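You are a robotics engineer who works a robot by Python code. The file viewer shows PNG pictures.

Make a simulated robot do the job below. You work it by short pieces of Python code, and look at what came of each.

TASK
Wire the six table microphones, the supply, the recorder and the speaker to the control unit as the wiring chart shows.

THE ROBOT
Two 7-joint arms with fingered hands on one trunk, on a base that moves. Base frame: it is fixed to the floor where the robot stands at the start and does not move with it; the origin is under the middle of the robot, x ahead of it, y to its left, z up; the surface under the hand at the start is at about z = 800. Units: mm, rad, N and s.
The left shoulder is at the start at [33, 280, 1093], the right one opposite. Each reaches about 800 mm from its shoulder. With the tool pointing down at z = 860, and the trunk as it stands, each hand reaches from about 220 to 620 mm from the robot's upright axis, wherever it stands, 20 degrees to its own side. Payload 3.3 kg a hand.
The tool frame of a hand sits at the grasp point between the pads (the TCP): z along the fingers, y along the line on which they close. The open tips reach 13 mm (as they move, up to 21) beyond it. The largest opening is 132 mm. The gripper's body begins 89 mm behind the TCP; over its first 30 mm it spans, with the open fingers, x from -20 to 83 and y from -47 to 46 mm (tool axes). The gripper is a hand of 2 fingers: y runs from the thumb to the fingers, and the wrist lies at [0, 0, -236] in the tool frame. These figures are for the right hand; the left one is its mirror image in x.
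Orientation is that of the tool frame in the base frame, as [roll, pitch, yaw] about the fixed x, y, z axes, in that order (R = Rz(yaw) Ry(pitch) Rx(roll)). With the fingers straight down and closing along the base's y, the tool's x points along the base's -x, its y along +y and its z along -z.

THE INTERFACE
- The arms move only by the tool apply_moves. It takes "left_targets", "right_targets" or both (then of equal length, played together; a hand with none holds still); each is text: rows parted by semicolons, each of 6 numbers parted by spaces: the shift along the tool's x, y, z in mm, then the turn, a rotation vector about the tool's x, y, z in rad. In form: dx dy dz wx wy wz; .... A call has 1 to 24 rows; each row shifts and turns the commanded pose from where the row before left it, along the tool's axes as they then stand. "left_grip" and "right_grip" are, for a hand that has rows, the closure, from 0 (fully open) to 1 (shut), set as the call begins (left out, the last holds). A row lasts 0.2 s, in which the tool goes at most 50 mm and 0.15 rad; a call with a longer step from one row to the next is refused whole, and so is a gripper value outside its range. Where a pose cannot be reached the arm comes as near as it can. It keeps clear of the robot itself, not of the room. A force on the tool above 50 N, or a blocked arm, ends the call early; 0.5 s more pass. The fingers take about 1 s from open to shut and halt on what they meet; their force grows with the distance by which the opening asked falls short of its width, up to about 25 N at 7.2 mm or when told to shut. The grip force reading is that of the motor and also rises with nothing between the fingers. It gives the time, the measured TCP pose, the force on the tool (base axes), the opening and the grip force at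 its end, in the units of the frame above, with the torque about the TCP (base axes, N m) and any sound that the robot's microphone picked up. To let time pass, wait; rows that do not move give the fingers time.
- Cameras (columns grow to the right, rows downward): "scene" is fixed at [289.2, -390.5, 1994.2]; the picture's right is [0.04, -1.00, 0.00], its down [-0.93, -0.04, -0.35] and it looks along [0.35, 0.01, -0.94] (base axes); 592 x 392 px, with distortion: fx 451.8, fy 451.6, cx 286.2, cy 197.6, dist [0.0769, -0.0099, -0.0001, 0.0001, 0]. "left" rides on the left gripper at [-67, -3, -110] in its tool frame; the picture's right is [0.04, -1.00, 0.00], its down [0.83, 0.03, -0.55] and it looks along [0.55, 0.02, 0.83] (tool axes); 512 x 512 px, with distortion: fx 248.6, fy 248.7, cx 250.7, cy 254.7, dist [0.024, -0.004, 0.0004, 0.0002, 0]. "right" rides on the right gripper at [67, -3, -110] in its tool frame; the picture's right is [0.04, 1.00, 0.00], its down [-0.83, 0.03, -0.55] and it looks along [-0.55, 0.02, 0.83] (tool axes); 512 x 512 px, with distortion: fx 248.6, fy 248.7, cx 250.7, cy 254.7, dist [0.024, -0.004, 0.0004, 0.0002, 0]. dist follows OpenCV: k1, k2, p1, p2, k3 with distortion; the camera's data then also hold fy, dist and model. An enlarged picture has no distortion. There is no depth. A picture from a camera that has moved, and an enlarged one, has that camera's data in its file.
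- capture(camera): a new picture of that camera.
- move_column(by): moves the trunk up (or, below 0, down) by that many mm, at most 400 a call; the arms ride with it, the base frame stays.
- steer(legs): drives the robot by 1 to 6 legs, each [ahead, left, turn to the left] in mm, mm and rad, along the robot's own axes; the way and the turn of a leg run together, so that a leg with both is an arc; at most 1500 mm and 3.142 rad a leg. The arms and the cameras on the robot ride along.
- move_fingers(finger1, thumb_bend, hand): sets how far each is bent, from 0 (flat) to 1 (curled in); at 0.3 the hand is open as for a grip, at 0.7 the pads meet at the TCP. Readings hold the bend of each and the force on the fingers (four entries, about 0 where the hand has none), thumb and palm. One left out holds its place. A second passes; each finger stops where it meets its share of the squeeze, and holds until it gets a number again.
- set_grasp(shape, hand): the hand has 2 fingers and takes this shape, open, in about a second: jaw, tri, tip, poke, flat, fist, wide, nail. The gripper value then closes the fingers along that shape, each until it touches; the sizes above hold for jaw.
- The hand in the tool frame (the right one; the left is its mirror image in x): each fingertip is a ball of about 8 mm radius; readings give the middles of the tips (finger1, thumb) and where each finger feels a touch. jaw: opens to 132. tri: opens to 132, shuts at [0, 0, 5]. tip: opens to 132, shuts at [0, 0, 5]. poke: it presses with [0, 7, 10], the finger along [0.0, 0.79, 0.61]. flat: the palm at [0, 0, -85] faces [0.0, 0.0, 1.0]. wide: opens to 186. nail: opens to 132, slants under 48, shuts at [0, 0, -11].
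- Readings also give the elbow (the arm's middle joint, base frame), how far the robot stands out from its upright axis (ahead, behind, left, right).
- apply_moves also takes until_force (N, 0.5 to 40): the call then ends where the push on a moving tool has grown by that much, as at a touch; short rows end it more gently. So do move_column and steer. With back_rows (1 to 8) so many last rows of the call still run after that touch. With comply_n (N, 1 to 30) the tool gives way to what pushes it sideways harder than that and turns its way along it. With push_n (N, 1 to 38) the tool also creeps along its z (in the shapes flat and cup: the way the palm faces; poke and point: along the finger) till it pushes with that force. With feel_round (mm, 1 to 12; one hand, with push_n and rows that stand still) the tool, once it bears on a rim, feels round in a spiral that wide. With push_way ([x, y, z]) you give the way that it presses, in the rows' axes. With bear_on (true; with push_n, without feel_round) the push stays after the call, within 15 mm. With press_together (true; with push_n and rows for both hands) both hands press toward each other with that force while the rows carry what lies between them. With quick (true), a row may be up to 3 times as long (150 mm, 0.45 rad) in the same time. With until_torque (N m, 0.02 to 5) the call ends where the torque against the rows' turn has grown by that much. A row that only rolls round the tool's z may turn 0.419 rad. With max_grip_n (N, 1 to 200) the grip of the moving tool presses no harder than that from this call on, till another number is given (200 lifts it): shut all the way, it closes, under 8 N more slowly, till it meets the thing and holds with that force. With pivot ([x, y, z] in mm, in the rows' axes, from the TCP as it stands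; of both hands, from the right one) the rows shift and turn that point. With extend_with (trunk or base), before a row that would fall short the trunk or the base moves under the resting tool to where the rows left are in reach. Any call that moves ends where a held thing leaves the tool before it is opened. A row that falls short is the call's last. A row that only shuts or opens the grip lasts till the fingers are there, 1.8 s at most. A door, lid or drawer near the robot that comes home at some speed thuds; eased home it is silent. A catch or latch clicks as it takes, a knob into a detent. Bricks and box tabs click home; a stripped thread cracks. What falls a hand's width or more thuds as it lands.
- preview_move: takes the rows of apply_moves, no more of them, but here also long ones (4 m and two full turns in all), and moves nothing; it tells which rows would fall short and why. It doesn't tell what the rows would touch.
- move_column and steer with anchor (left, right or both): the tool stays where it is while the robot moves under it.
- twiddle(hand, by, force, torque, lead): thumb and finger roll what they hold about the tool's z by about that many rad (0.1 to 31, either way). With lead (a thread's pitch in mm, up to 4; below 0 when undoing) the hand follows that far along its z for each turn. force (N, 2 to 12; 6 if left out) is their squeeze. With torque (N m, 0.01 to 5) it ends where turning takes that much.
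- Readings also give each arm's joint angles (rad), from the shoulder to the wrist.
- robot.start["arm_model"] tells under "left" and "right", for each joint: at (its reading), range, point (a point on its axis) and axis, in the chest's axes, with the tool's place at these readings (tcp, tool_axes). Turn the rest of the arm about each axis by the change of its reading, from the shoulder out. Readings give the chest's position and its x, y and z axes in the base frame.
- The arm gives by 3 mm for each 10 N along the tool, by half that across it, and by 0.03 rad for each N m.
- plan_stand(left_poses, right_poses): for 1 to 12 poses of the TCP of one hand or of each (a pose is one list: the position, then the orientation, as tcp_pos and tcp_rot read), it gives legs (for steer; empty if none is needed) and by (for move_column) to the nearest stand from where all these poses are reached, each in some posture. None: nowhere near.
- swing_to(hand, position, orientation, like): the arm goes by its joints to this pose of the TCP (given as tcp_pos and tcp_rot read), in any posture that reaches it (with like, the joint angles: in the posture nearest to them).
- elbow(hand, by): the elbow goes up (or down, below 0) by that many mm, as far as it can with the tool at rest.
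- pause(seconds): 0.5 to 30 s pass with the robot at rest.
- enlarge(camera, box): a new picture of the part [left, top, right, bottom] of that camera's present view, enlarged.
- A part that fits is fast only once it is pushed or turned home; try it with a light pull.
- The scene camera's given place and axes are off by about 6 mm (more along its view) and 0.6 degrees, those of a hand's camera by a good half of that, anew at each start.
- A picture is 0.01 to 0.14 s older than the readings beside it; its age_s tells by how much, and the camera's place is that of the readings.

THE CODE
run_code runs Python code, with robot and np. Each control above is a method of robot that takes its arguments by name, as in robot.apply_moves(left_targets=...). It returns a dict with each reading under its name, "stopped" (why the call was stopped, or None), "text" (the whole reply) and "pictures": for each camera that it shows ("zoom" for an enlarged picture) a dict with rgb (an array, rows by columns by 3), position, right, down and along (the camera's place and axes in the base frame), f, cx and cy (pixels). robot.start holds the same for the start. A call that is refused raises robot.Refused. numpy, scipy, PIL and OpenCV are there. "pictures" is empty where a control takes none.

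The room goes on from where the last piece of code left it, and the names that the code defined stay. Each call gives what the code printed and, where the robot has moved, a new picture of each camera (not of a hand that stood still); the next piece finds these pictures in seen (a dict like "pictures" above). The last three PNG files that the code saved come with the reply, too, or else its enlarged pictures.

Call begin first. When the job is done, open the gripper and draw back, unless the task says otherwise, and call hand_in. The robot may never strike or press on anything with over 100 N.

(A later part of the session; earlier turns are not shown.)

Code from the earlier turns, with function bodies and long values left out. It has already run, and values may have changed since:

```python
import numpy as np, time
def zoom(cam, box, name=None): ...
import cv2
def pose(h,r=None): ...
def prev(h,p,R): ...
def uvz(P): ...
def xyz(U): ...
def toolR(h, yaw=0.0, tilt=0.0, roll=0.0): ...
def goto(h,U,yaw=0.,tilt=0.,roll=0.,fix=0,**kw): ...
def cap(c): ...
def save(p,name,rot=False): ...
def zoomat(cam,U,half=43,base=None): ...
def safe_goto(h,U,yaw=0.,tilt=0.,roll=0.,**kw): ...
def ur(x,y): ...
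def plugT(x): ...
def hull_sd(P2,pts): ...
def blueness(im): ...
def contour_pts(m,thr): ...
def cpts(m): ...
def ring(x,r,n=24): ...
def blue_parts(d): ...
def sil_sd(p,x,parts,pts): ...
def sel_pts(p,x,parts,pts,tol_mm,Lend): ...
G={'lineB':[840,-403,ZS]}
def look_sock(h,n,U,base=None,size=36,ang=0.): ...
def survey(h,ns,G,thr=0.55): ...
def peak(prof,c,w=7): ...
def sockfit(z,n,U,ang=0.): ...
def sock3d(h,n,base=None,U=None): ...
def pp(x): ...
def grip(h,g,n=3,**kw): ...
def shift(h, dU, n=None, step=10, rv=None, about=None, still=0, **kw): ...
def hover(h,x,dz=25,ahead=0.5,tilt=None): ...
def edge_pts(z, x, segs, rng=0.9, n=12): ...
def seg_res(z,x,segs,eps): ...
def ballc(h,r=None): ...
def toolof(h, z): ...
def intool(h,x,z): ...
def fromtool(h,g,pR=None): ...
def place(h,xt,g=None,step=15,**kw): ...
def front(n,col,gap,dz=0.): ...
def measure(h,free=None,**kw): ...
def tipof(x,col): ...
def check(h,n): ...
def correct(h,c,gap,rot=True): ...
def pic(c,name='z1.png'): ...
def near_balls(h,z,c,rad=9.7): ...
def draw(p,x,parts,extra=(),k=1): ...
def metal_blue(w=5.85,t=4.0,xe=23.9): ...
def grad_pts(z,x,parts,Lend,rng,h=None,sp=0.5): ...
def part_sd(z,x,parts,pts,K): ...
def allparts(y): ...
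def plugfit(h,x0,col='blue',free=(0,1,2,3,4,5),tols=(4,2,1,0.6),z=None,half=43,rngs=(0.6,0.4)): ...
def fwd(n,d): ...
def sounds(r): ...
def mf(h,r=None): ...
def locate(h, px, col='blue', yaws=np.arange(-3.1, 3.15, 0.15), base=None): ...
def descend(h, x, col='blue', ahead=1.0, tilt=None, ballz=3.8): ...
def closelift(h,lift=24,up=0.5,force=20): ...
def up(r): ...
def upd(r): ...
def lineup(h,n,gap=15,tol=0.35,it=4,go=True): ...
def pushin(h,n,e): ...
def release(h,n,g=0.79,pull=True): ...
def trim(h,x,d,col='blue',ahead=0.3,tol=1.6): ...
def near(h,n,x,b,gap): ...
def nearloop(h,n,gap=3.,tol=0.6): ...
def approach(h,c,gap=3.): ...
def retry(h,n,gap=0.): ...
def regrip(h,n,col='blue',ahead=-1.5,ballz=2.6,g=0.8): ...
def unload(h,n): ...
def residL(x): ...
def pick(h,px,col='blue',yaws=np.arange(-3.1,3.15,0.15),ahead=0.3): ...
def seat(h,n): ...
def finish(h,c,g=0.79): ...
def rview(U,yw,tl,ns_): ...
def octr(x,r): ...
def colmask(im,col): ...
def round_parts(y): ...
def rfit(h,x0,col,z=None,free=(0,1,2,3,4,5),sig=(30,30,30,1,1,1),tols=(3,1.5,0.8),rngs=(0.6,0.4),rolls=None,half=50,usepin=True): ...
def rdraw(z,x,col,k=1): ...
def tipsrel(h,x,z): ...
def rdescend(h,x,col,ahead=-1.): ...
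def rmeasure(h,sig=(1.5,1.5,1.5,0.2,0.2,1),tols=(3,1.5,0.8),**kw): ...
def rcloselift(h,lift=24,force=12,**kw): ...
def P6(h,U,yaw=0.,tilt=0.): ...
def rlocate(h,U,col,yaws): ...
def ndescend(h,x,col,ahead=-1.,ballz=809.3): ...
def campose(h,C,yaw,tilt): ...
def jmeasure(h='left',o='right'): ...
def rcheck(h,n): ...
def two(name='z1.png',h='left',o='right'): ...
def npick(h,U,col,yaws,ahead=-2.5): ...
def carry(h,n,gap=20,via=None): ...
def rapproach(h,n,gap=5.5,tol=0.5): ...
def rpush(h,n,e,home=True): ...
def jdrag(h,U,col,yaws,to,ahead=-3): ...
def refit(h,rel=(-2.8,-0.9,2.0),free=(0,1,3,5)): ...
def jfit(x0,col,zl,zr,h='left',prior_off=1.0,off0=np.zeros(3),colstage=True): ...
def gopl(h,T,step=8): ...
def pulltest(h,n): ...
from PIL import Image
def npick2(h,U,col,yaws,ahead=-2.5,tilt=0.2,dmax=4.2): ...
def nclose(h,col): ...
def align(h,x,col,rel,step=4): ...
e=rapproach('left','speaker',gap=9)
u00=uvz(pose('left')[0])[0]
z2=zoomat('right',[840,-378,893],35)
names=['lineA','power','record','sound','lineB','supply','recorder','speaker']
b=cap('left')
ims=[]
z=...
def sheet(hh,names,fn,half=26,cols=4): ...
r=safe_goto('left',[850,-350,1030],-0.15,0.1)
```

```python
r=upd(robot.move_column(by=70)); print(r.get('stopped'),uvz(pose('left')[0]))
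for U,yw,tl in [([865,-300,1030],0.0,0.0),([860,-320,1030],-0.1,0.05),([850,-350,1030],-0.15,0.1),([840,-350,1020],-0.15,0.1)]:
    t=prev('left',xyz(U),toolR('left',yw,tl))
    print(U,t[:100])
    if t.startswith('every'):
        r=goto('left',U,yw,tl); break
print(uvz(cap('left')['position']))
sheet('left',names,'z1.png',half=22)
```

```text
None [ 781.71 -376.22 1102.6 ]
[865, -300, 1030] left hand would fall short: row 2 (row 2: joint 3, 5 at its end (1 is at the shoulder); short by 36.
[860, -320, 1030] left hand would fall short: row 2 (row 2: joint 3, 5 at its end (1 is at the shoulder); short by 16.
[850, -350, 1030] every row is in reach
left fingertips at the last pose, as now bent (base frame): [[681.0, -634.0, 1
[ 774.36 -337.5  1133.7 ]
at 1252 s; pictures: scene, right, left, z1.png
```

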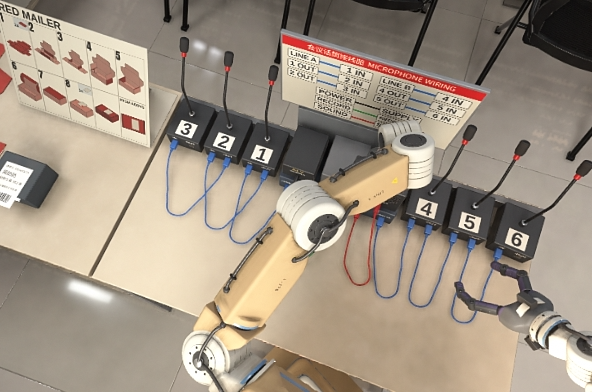

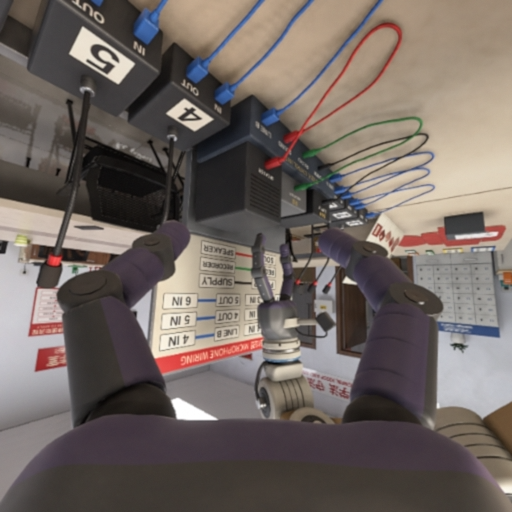

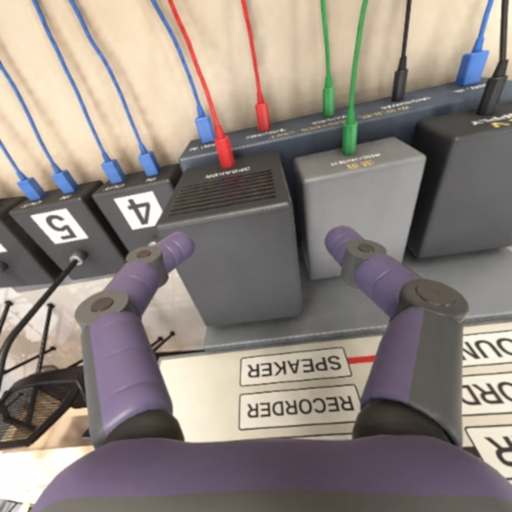

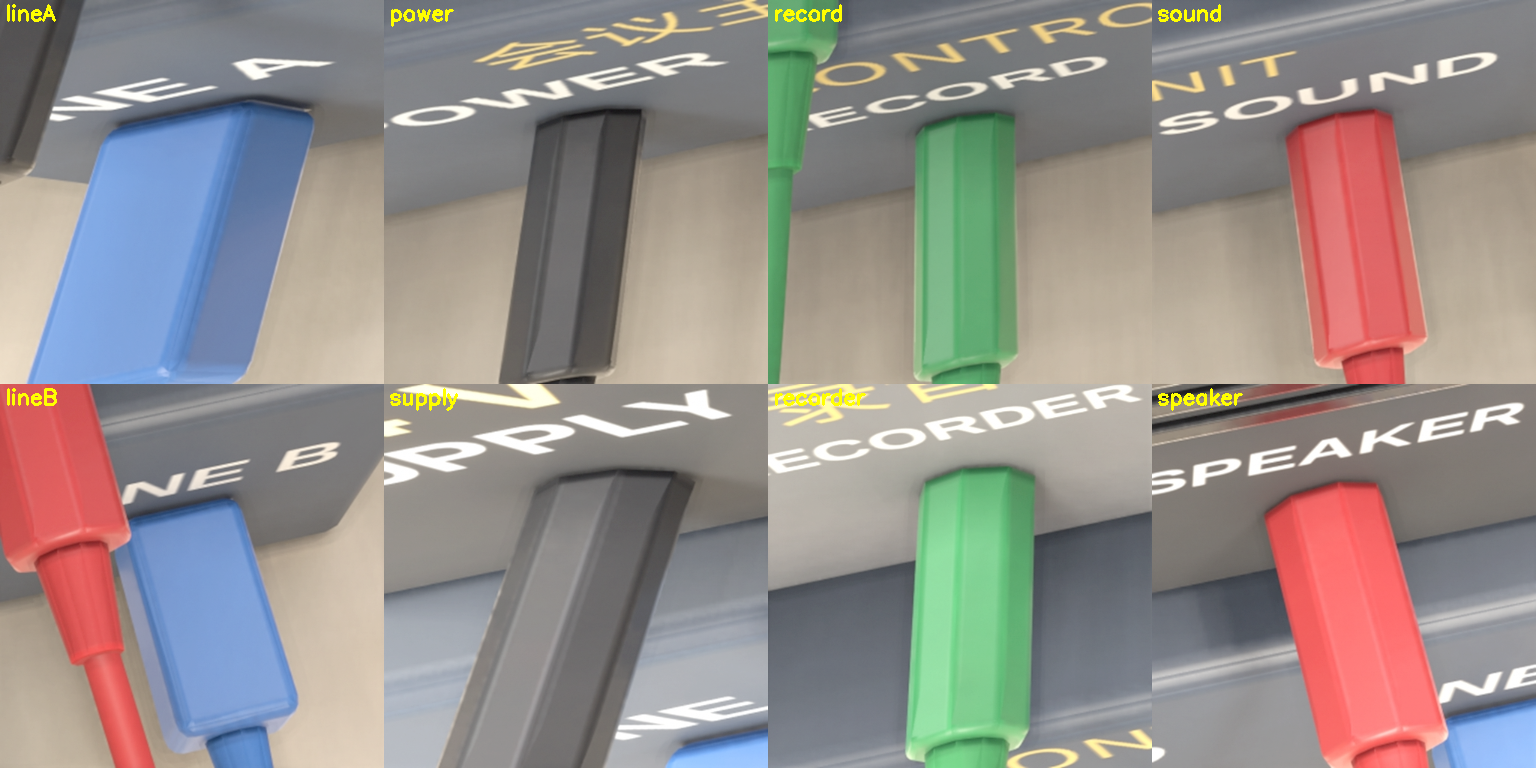

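```python
r=safe_goto('left',[730,-330,1060],-0.2,0.25)
print(r and r.get('stopped'))
r=upd(robot.steer(legs=[[-170.,0.,0.]])); print(r.get('stopped'),uvz(pose('left')[0]),uvz(pose('right')[0]))
r=grip('left',0.0,n=6); r=grip('right',0.0,n=6)
r=upd(robot.pause(seconds=3)); print(r['left_opening'],r['right_opening'],r.get('heard'))
Image.fromarray(cv2.resize(zoom('scene',[140,20,592,340])['rgb'],None,fx=2,fy=2,interpolation=cv2.INTER_CUBIC)).save('z1.png')
sheet('scene',['3in','2in','2out','1in','1out','4in','4out','5in','5out','6in'],'z2.png',half=50,cols=5)
```

```text
None
None [ 580.17 -258.13 1056.4 ] [ 545.11 -522.17 1079.3 ]
131.6 131.5 None
at 1262 s; pictures: scene, right, left, z1.png, z2.png
```

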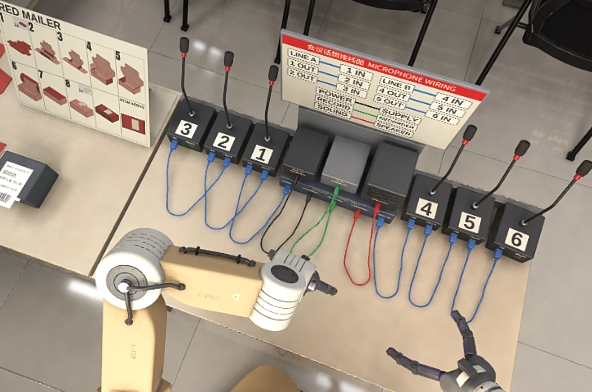

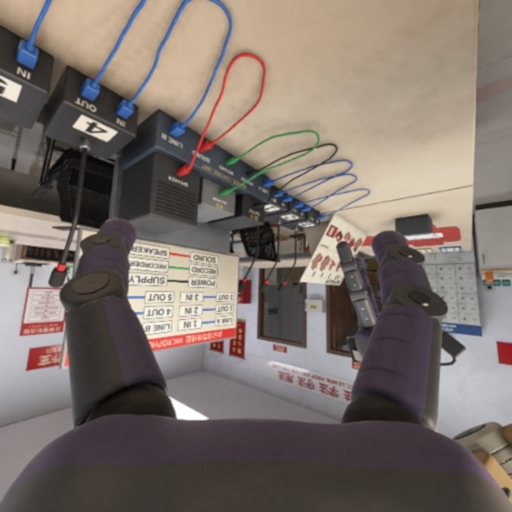

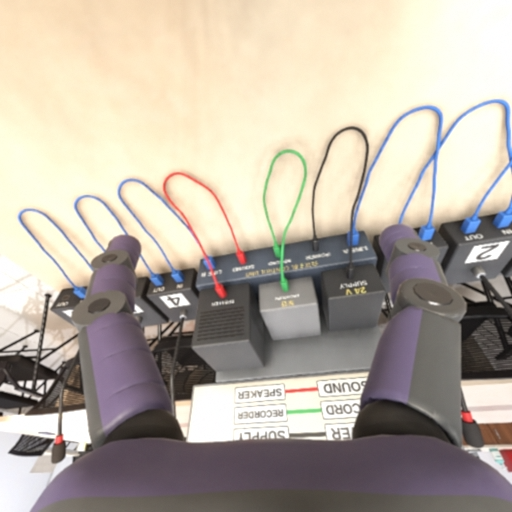

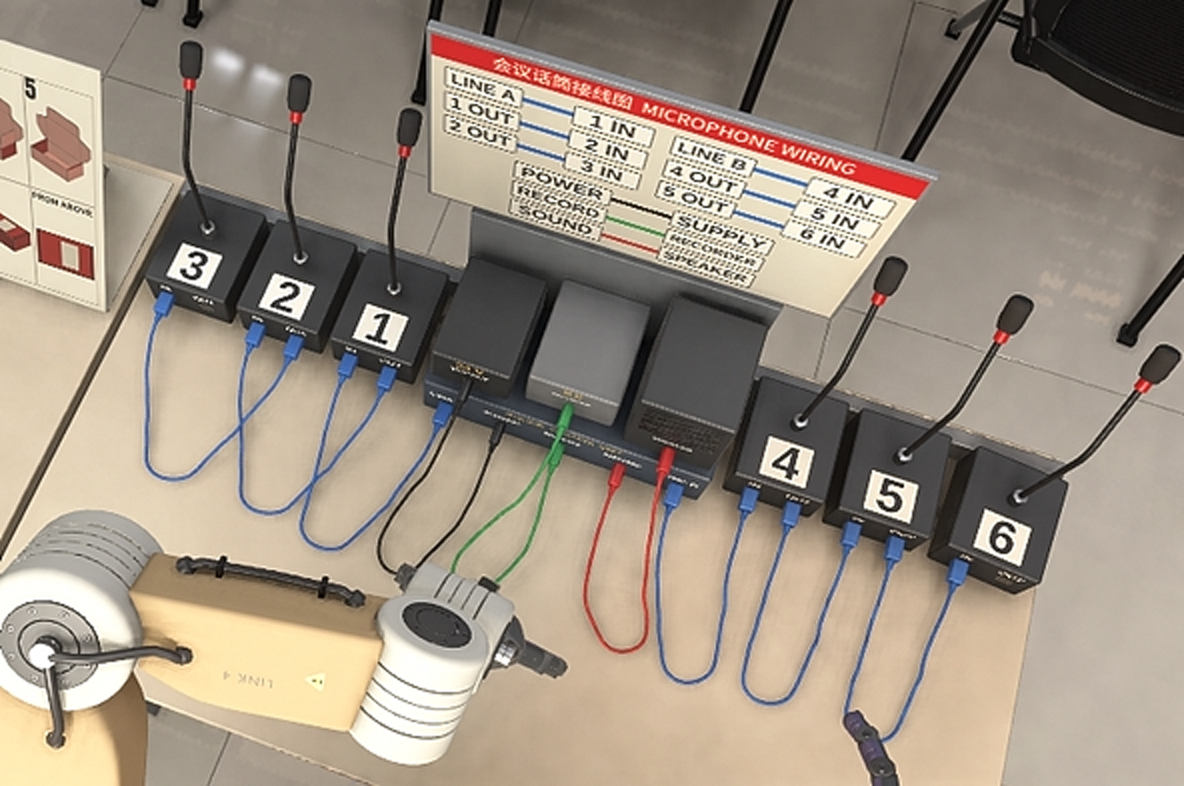

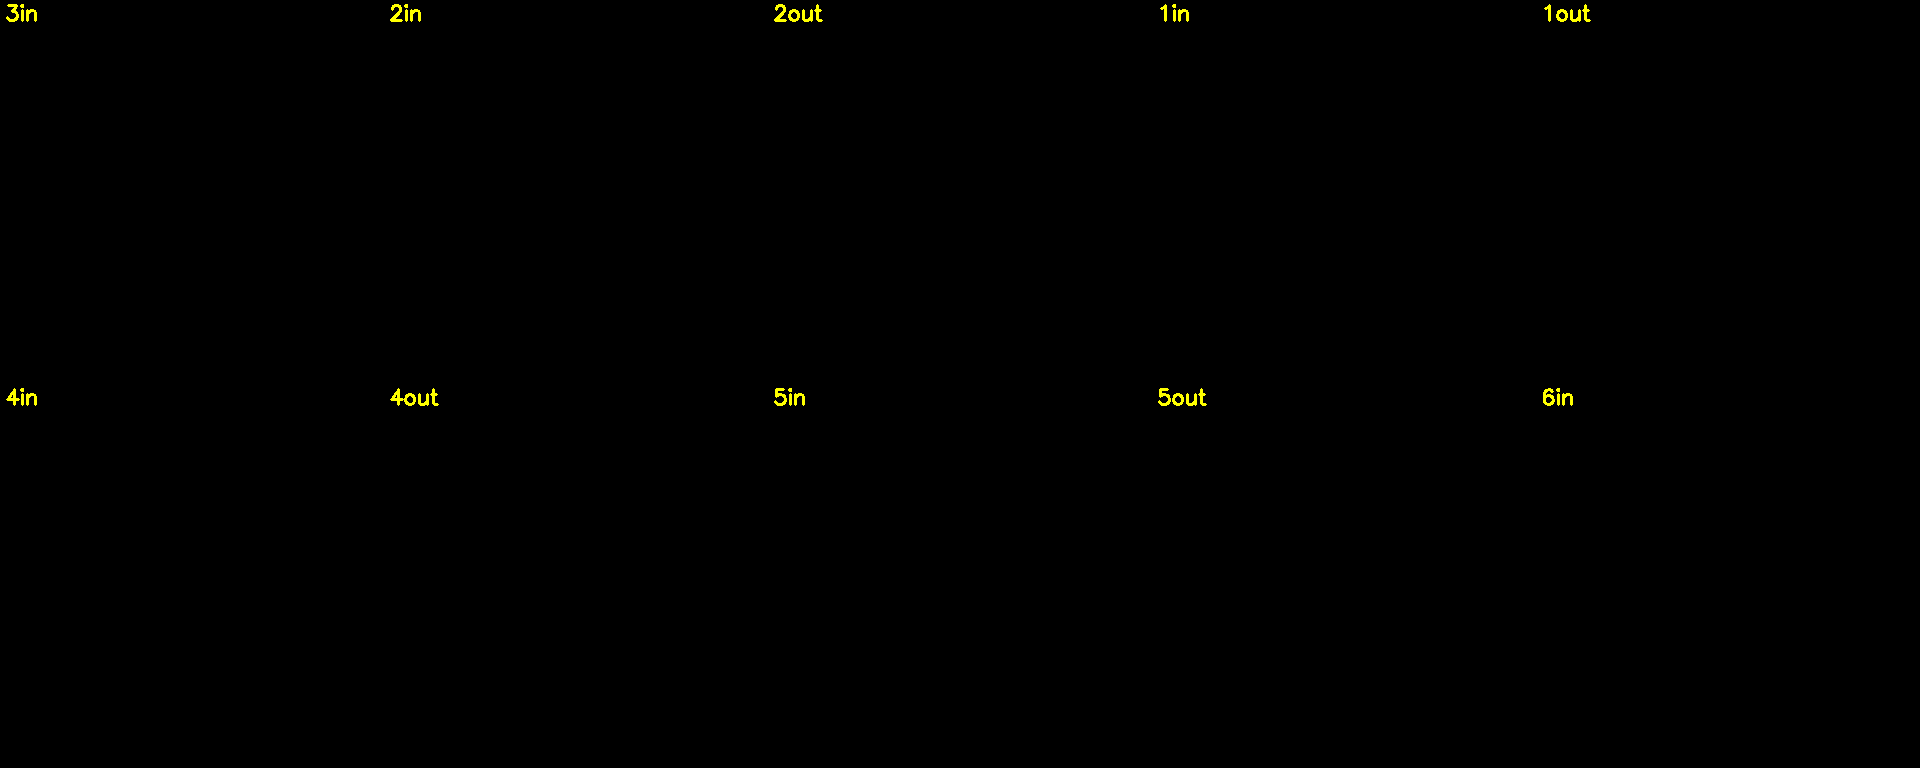

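```python
s0=robot.start['pictures']['scene']; s1=cap('scene')
A=s0['rgb']; B=s1['rgb']
def und(p,pt,zz):
    K=np.array([[451.8,0,286.2],[0,451.6,197.6],[0,0,1]]); q=cv2.undistortPoints(np.array([[pt]],float),K,np.array([0.0769,-0.0099,-0.0001,0.0001,0]))[0,0]
    d=np.array(p['right'])*q[0]+np.array(p['down'])*q[1]+np.array(p['along']); o=np.array(p['position']); return uvz(o+d*(zz-o[2])/d[2])
gA=cv2.resize(cv2.cvtColor(A,cv2.COLOR_RGB2GRAY),None,fx=4,fy=4,interpolation=cv2.INTER_CUBIC); gB=cv2.resize(cv2.cvtColor(B,cv2.COLOR_RGB2GRAY),None,fx=4,fy=4,interpolation=cv2.INTER_CUBIC)
for n,(cx,cy),zz in [('3',(186,129),855),('2',(225,141),855),('1',(262,154),855),('4',(427,208),855),('5',(469,223),855),('6',(516,240),855)]:
    T=gB[(cy-10)*4:(cy+10)*4,(cx-11)*4:(cx+11)*4]; W=gA[(cy-26)*4:(cy+26)*4,(cx-27)*4:(cx+27)*4]
    m=cv2.matchTemplate(W,T,cv2.TM_CCOEFF_NORMED); _,sc,_,(mx,my)=cv2.minMaxLoc(m)
    print('mic',n,'moved',(und(s1,(cx,cy),zz)-und(s1,(cx+mx/4-16,cy+my/4-16),zz))[:2],round(sc,2))
Image.fromarray(cv2.resize(np.vstack([A[:340],B[:340]]),None,fx=1.7,fy=1.7,interpolation=cv2.INTER_CUBIC)).save('z1.png')
```

```text
mic 3 moved [ 0.98 -0.33] 0.99
mic 2 moved [ 0.97 -0.36] 0.99
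mic 1 moved [0.72 0.28] 0.99
mic 4 moved [ 0.91 -0.45] 0.99
mic 5 moved [1.35 0.28] 0.98
mic 6 moved [24.68 -4.36] 0.96
at 1262 s; pictures: z1.png
```

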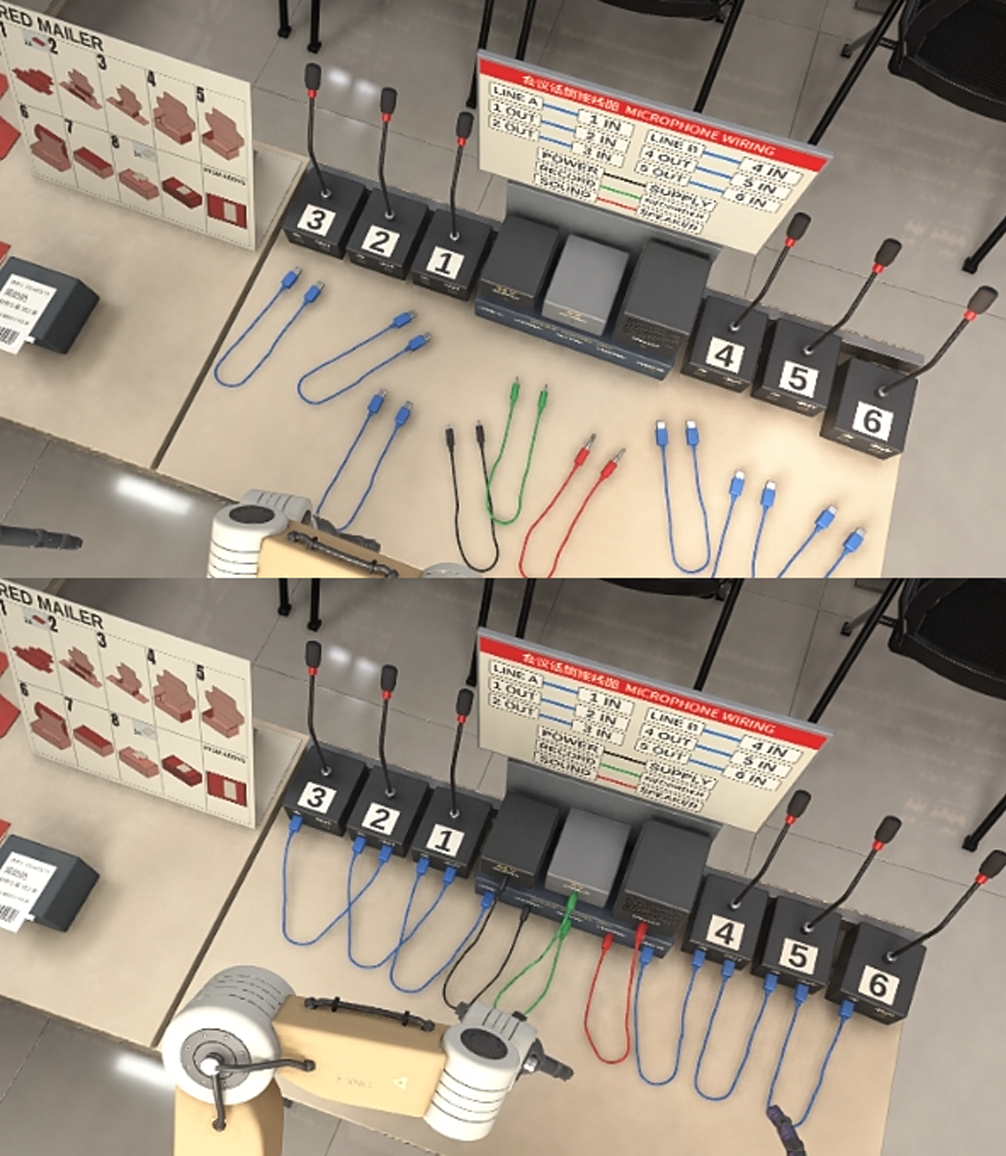

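Request:
hand_in()

```text
Handed in.
```

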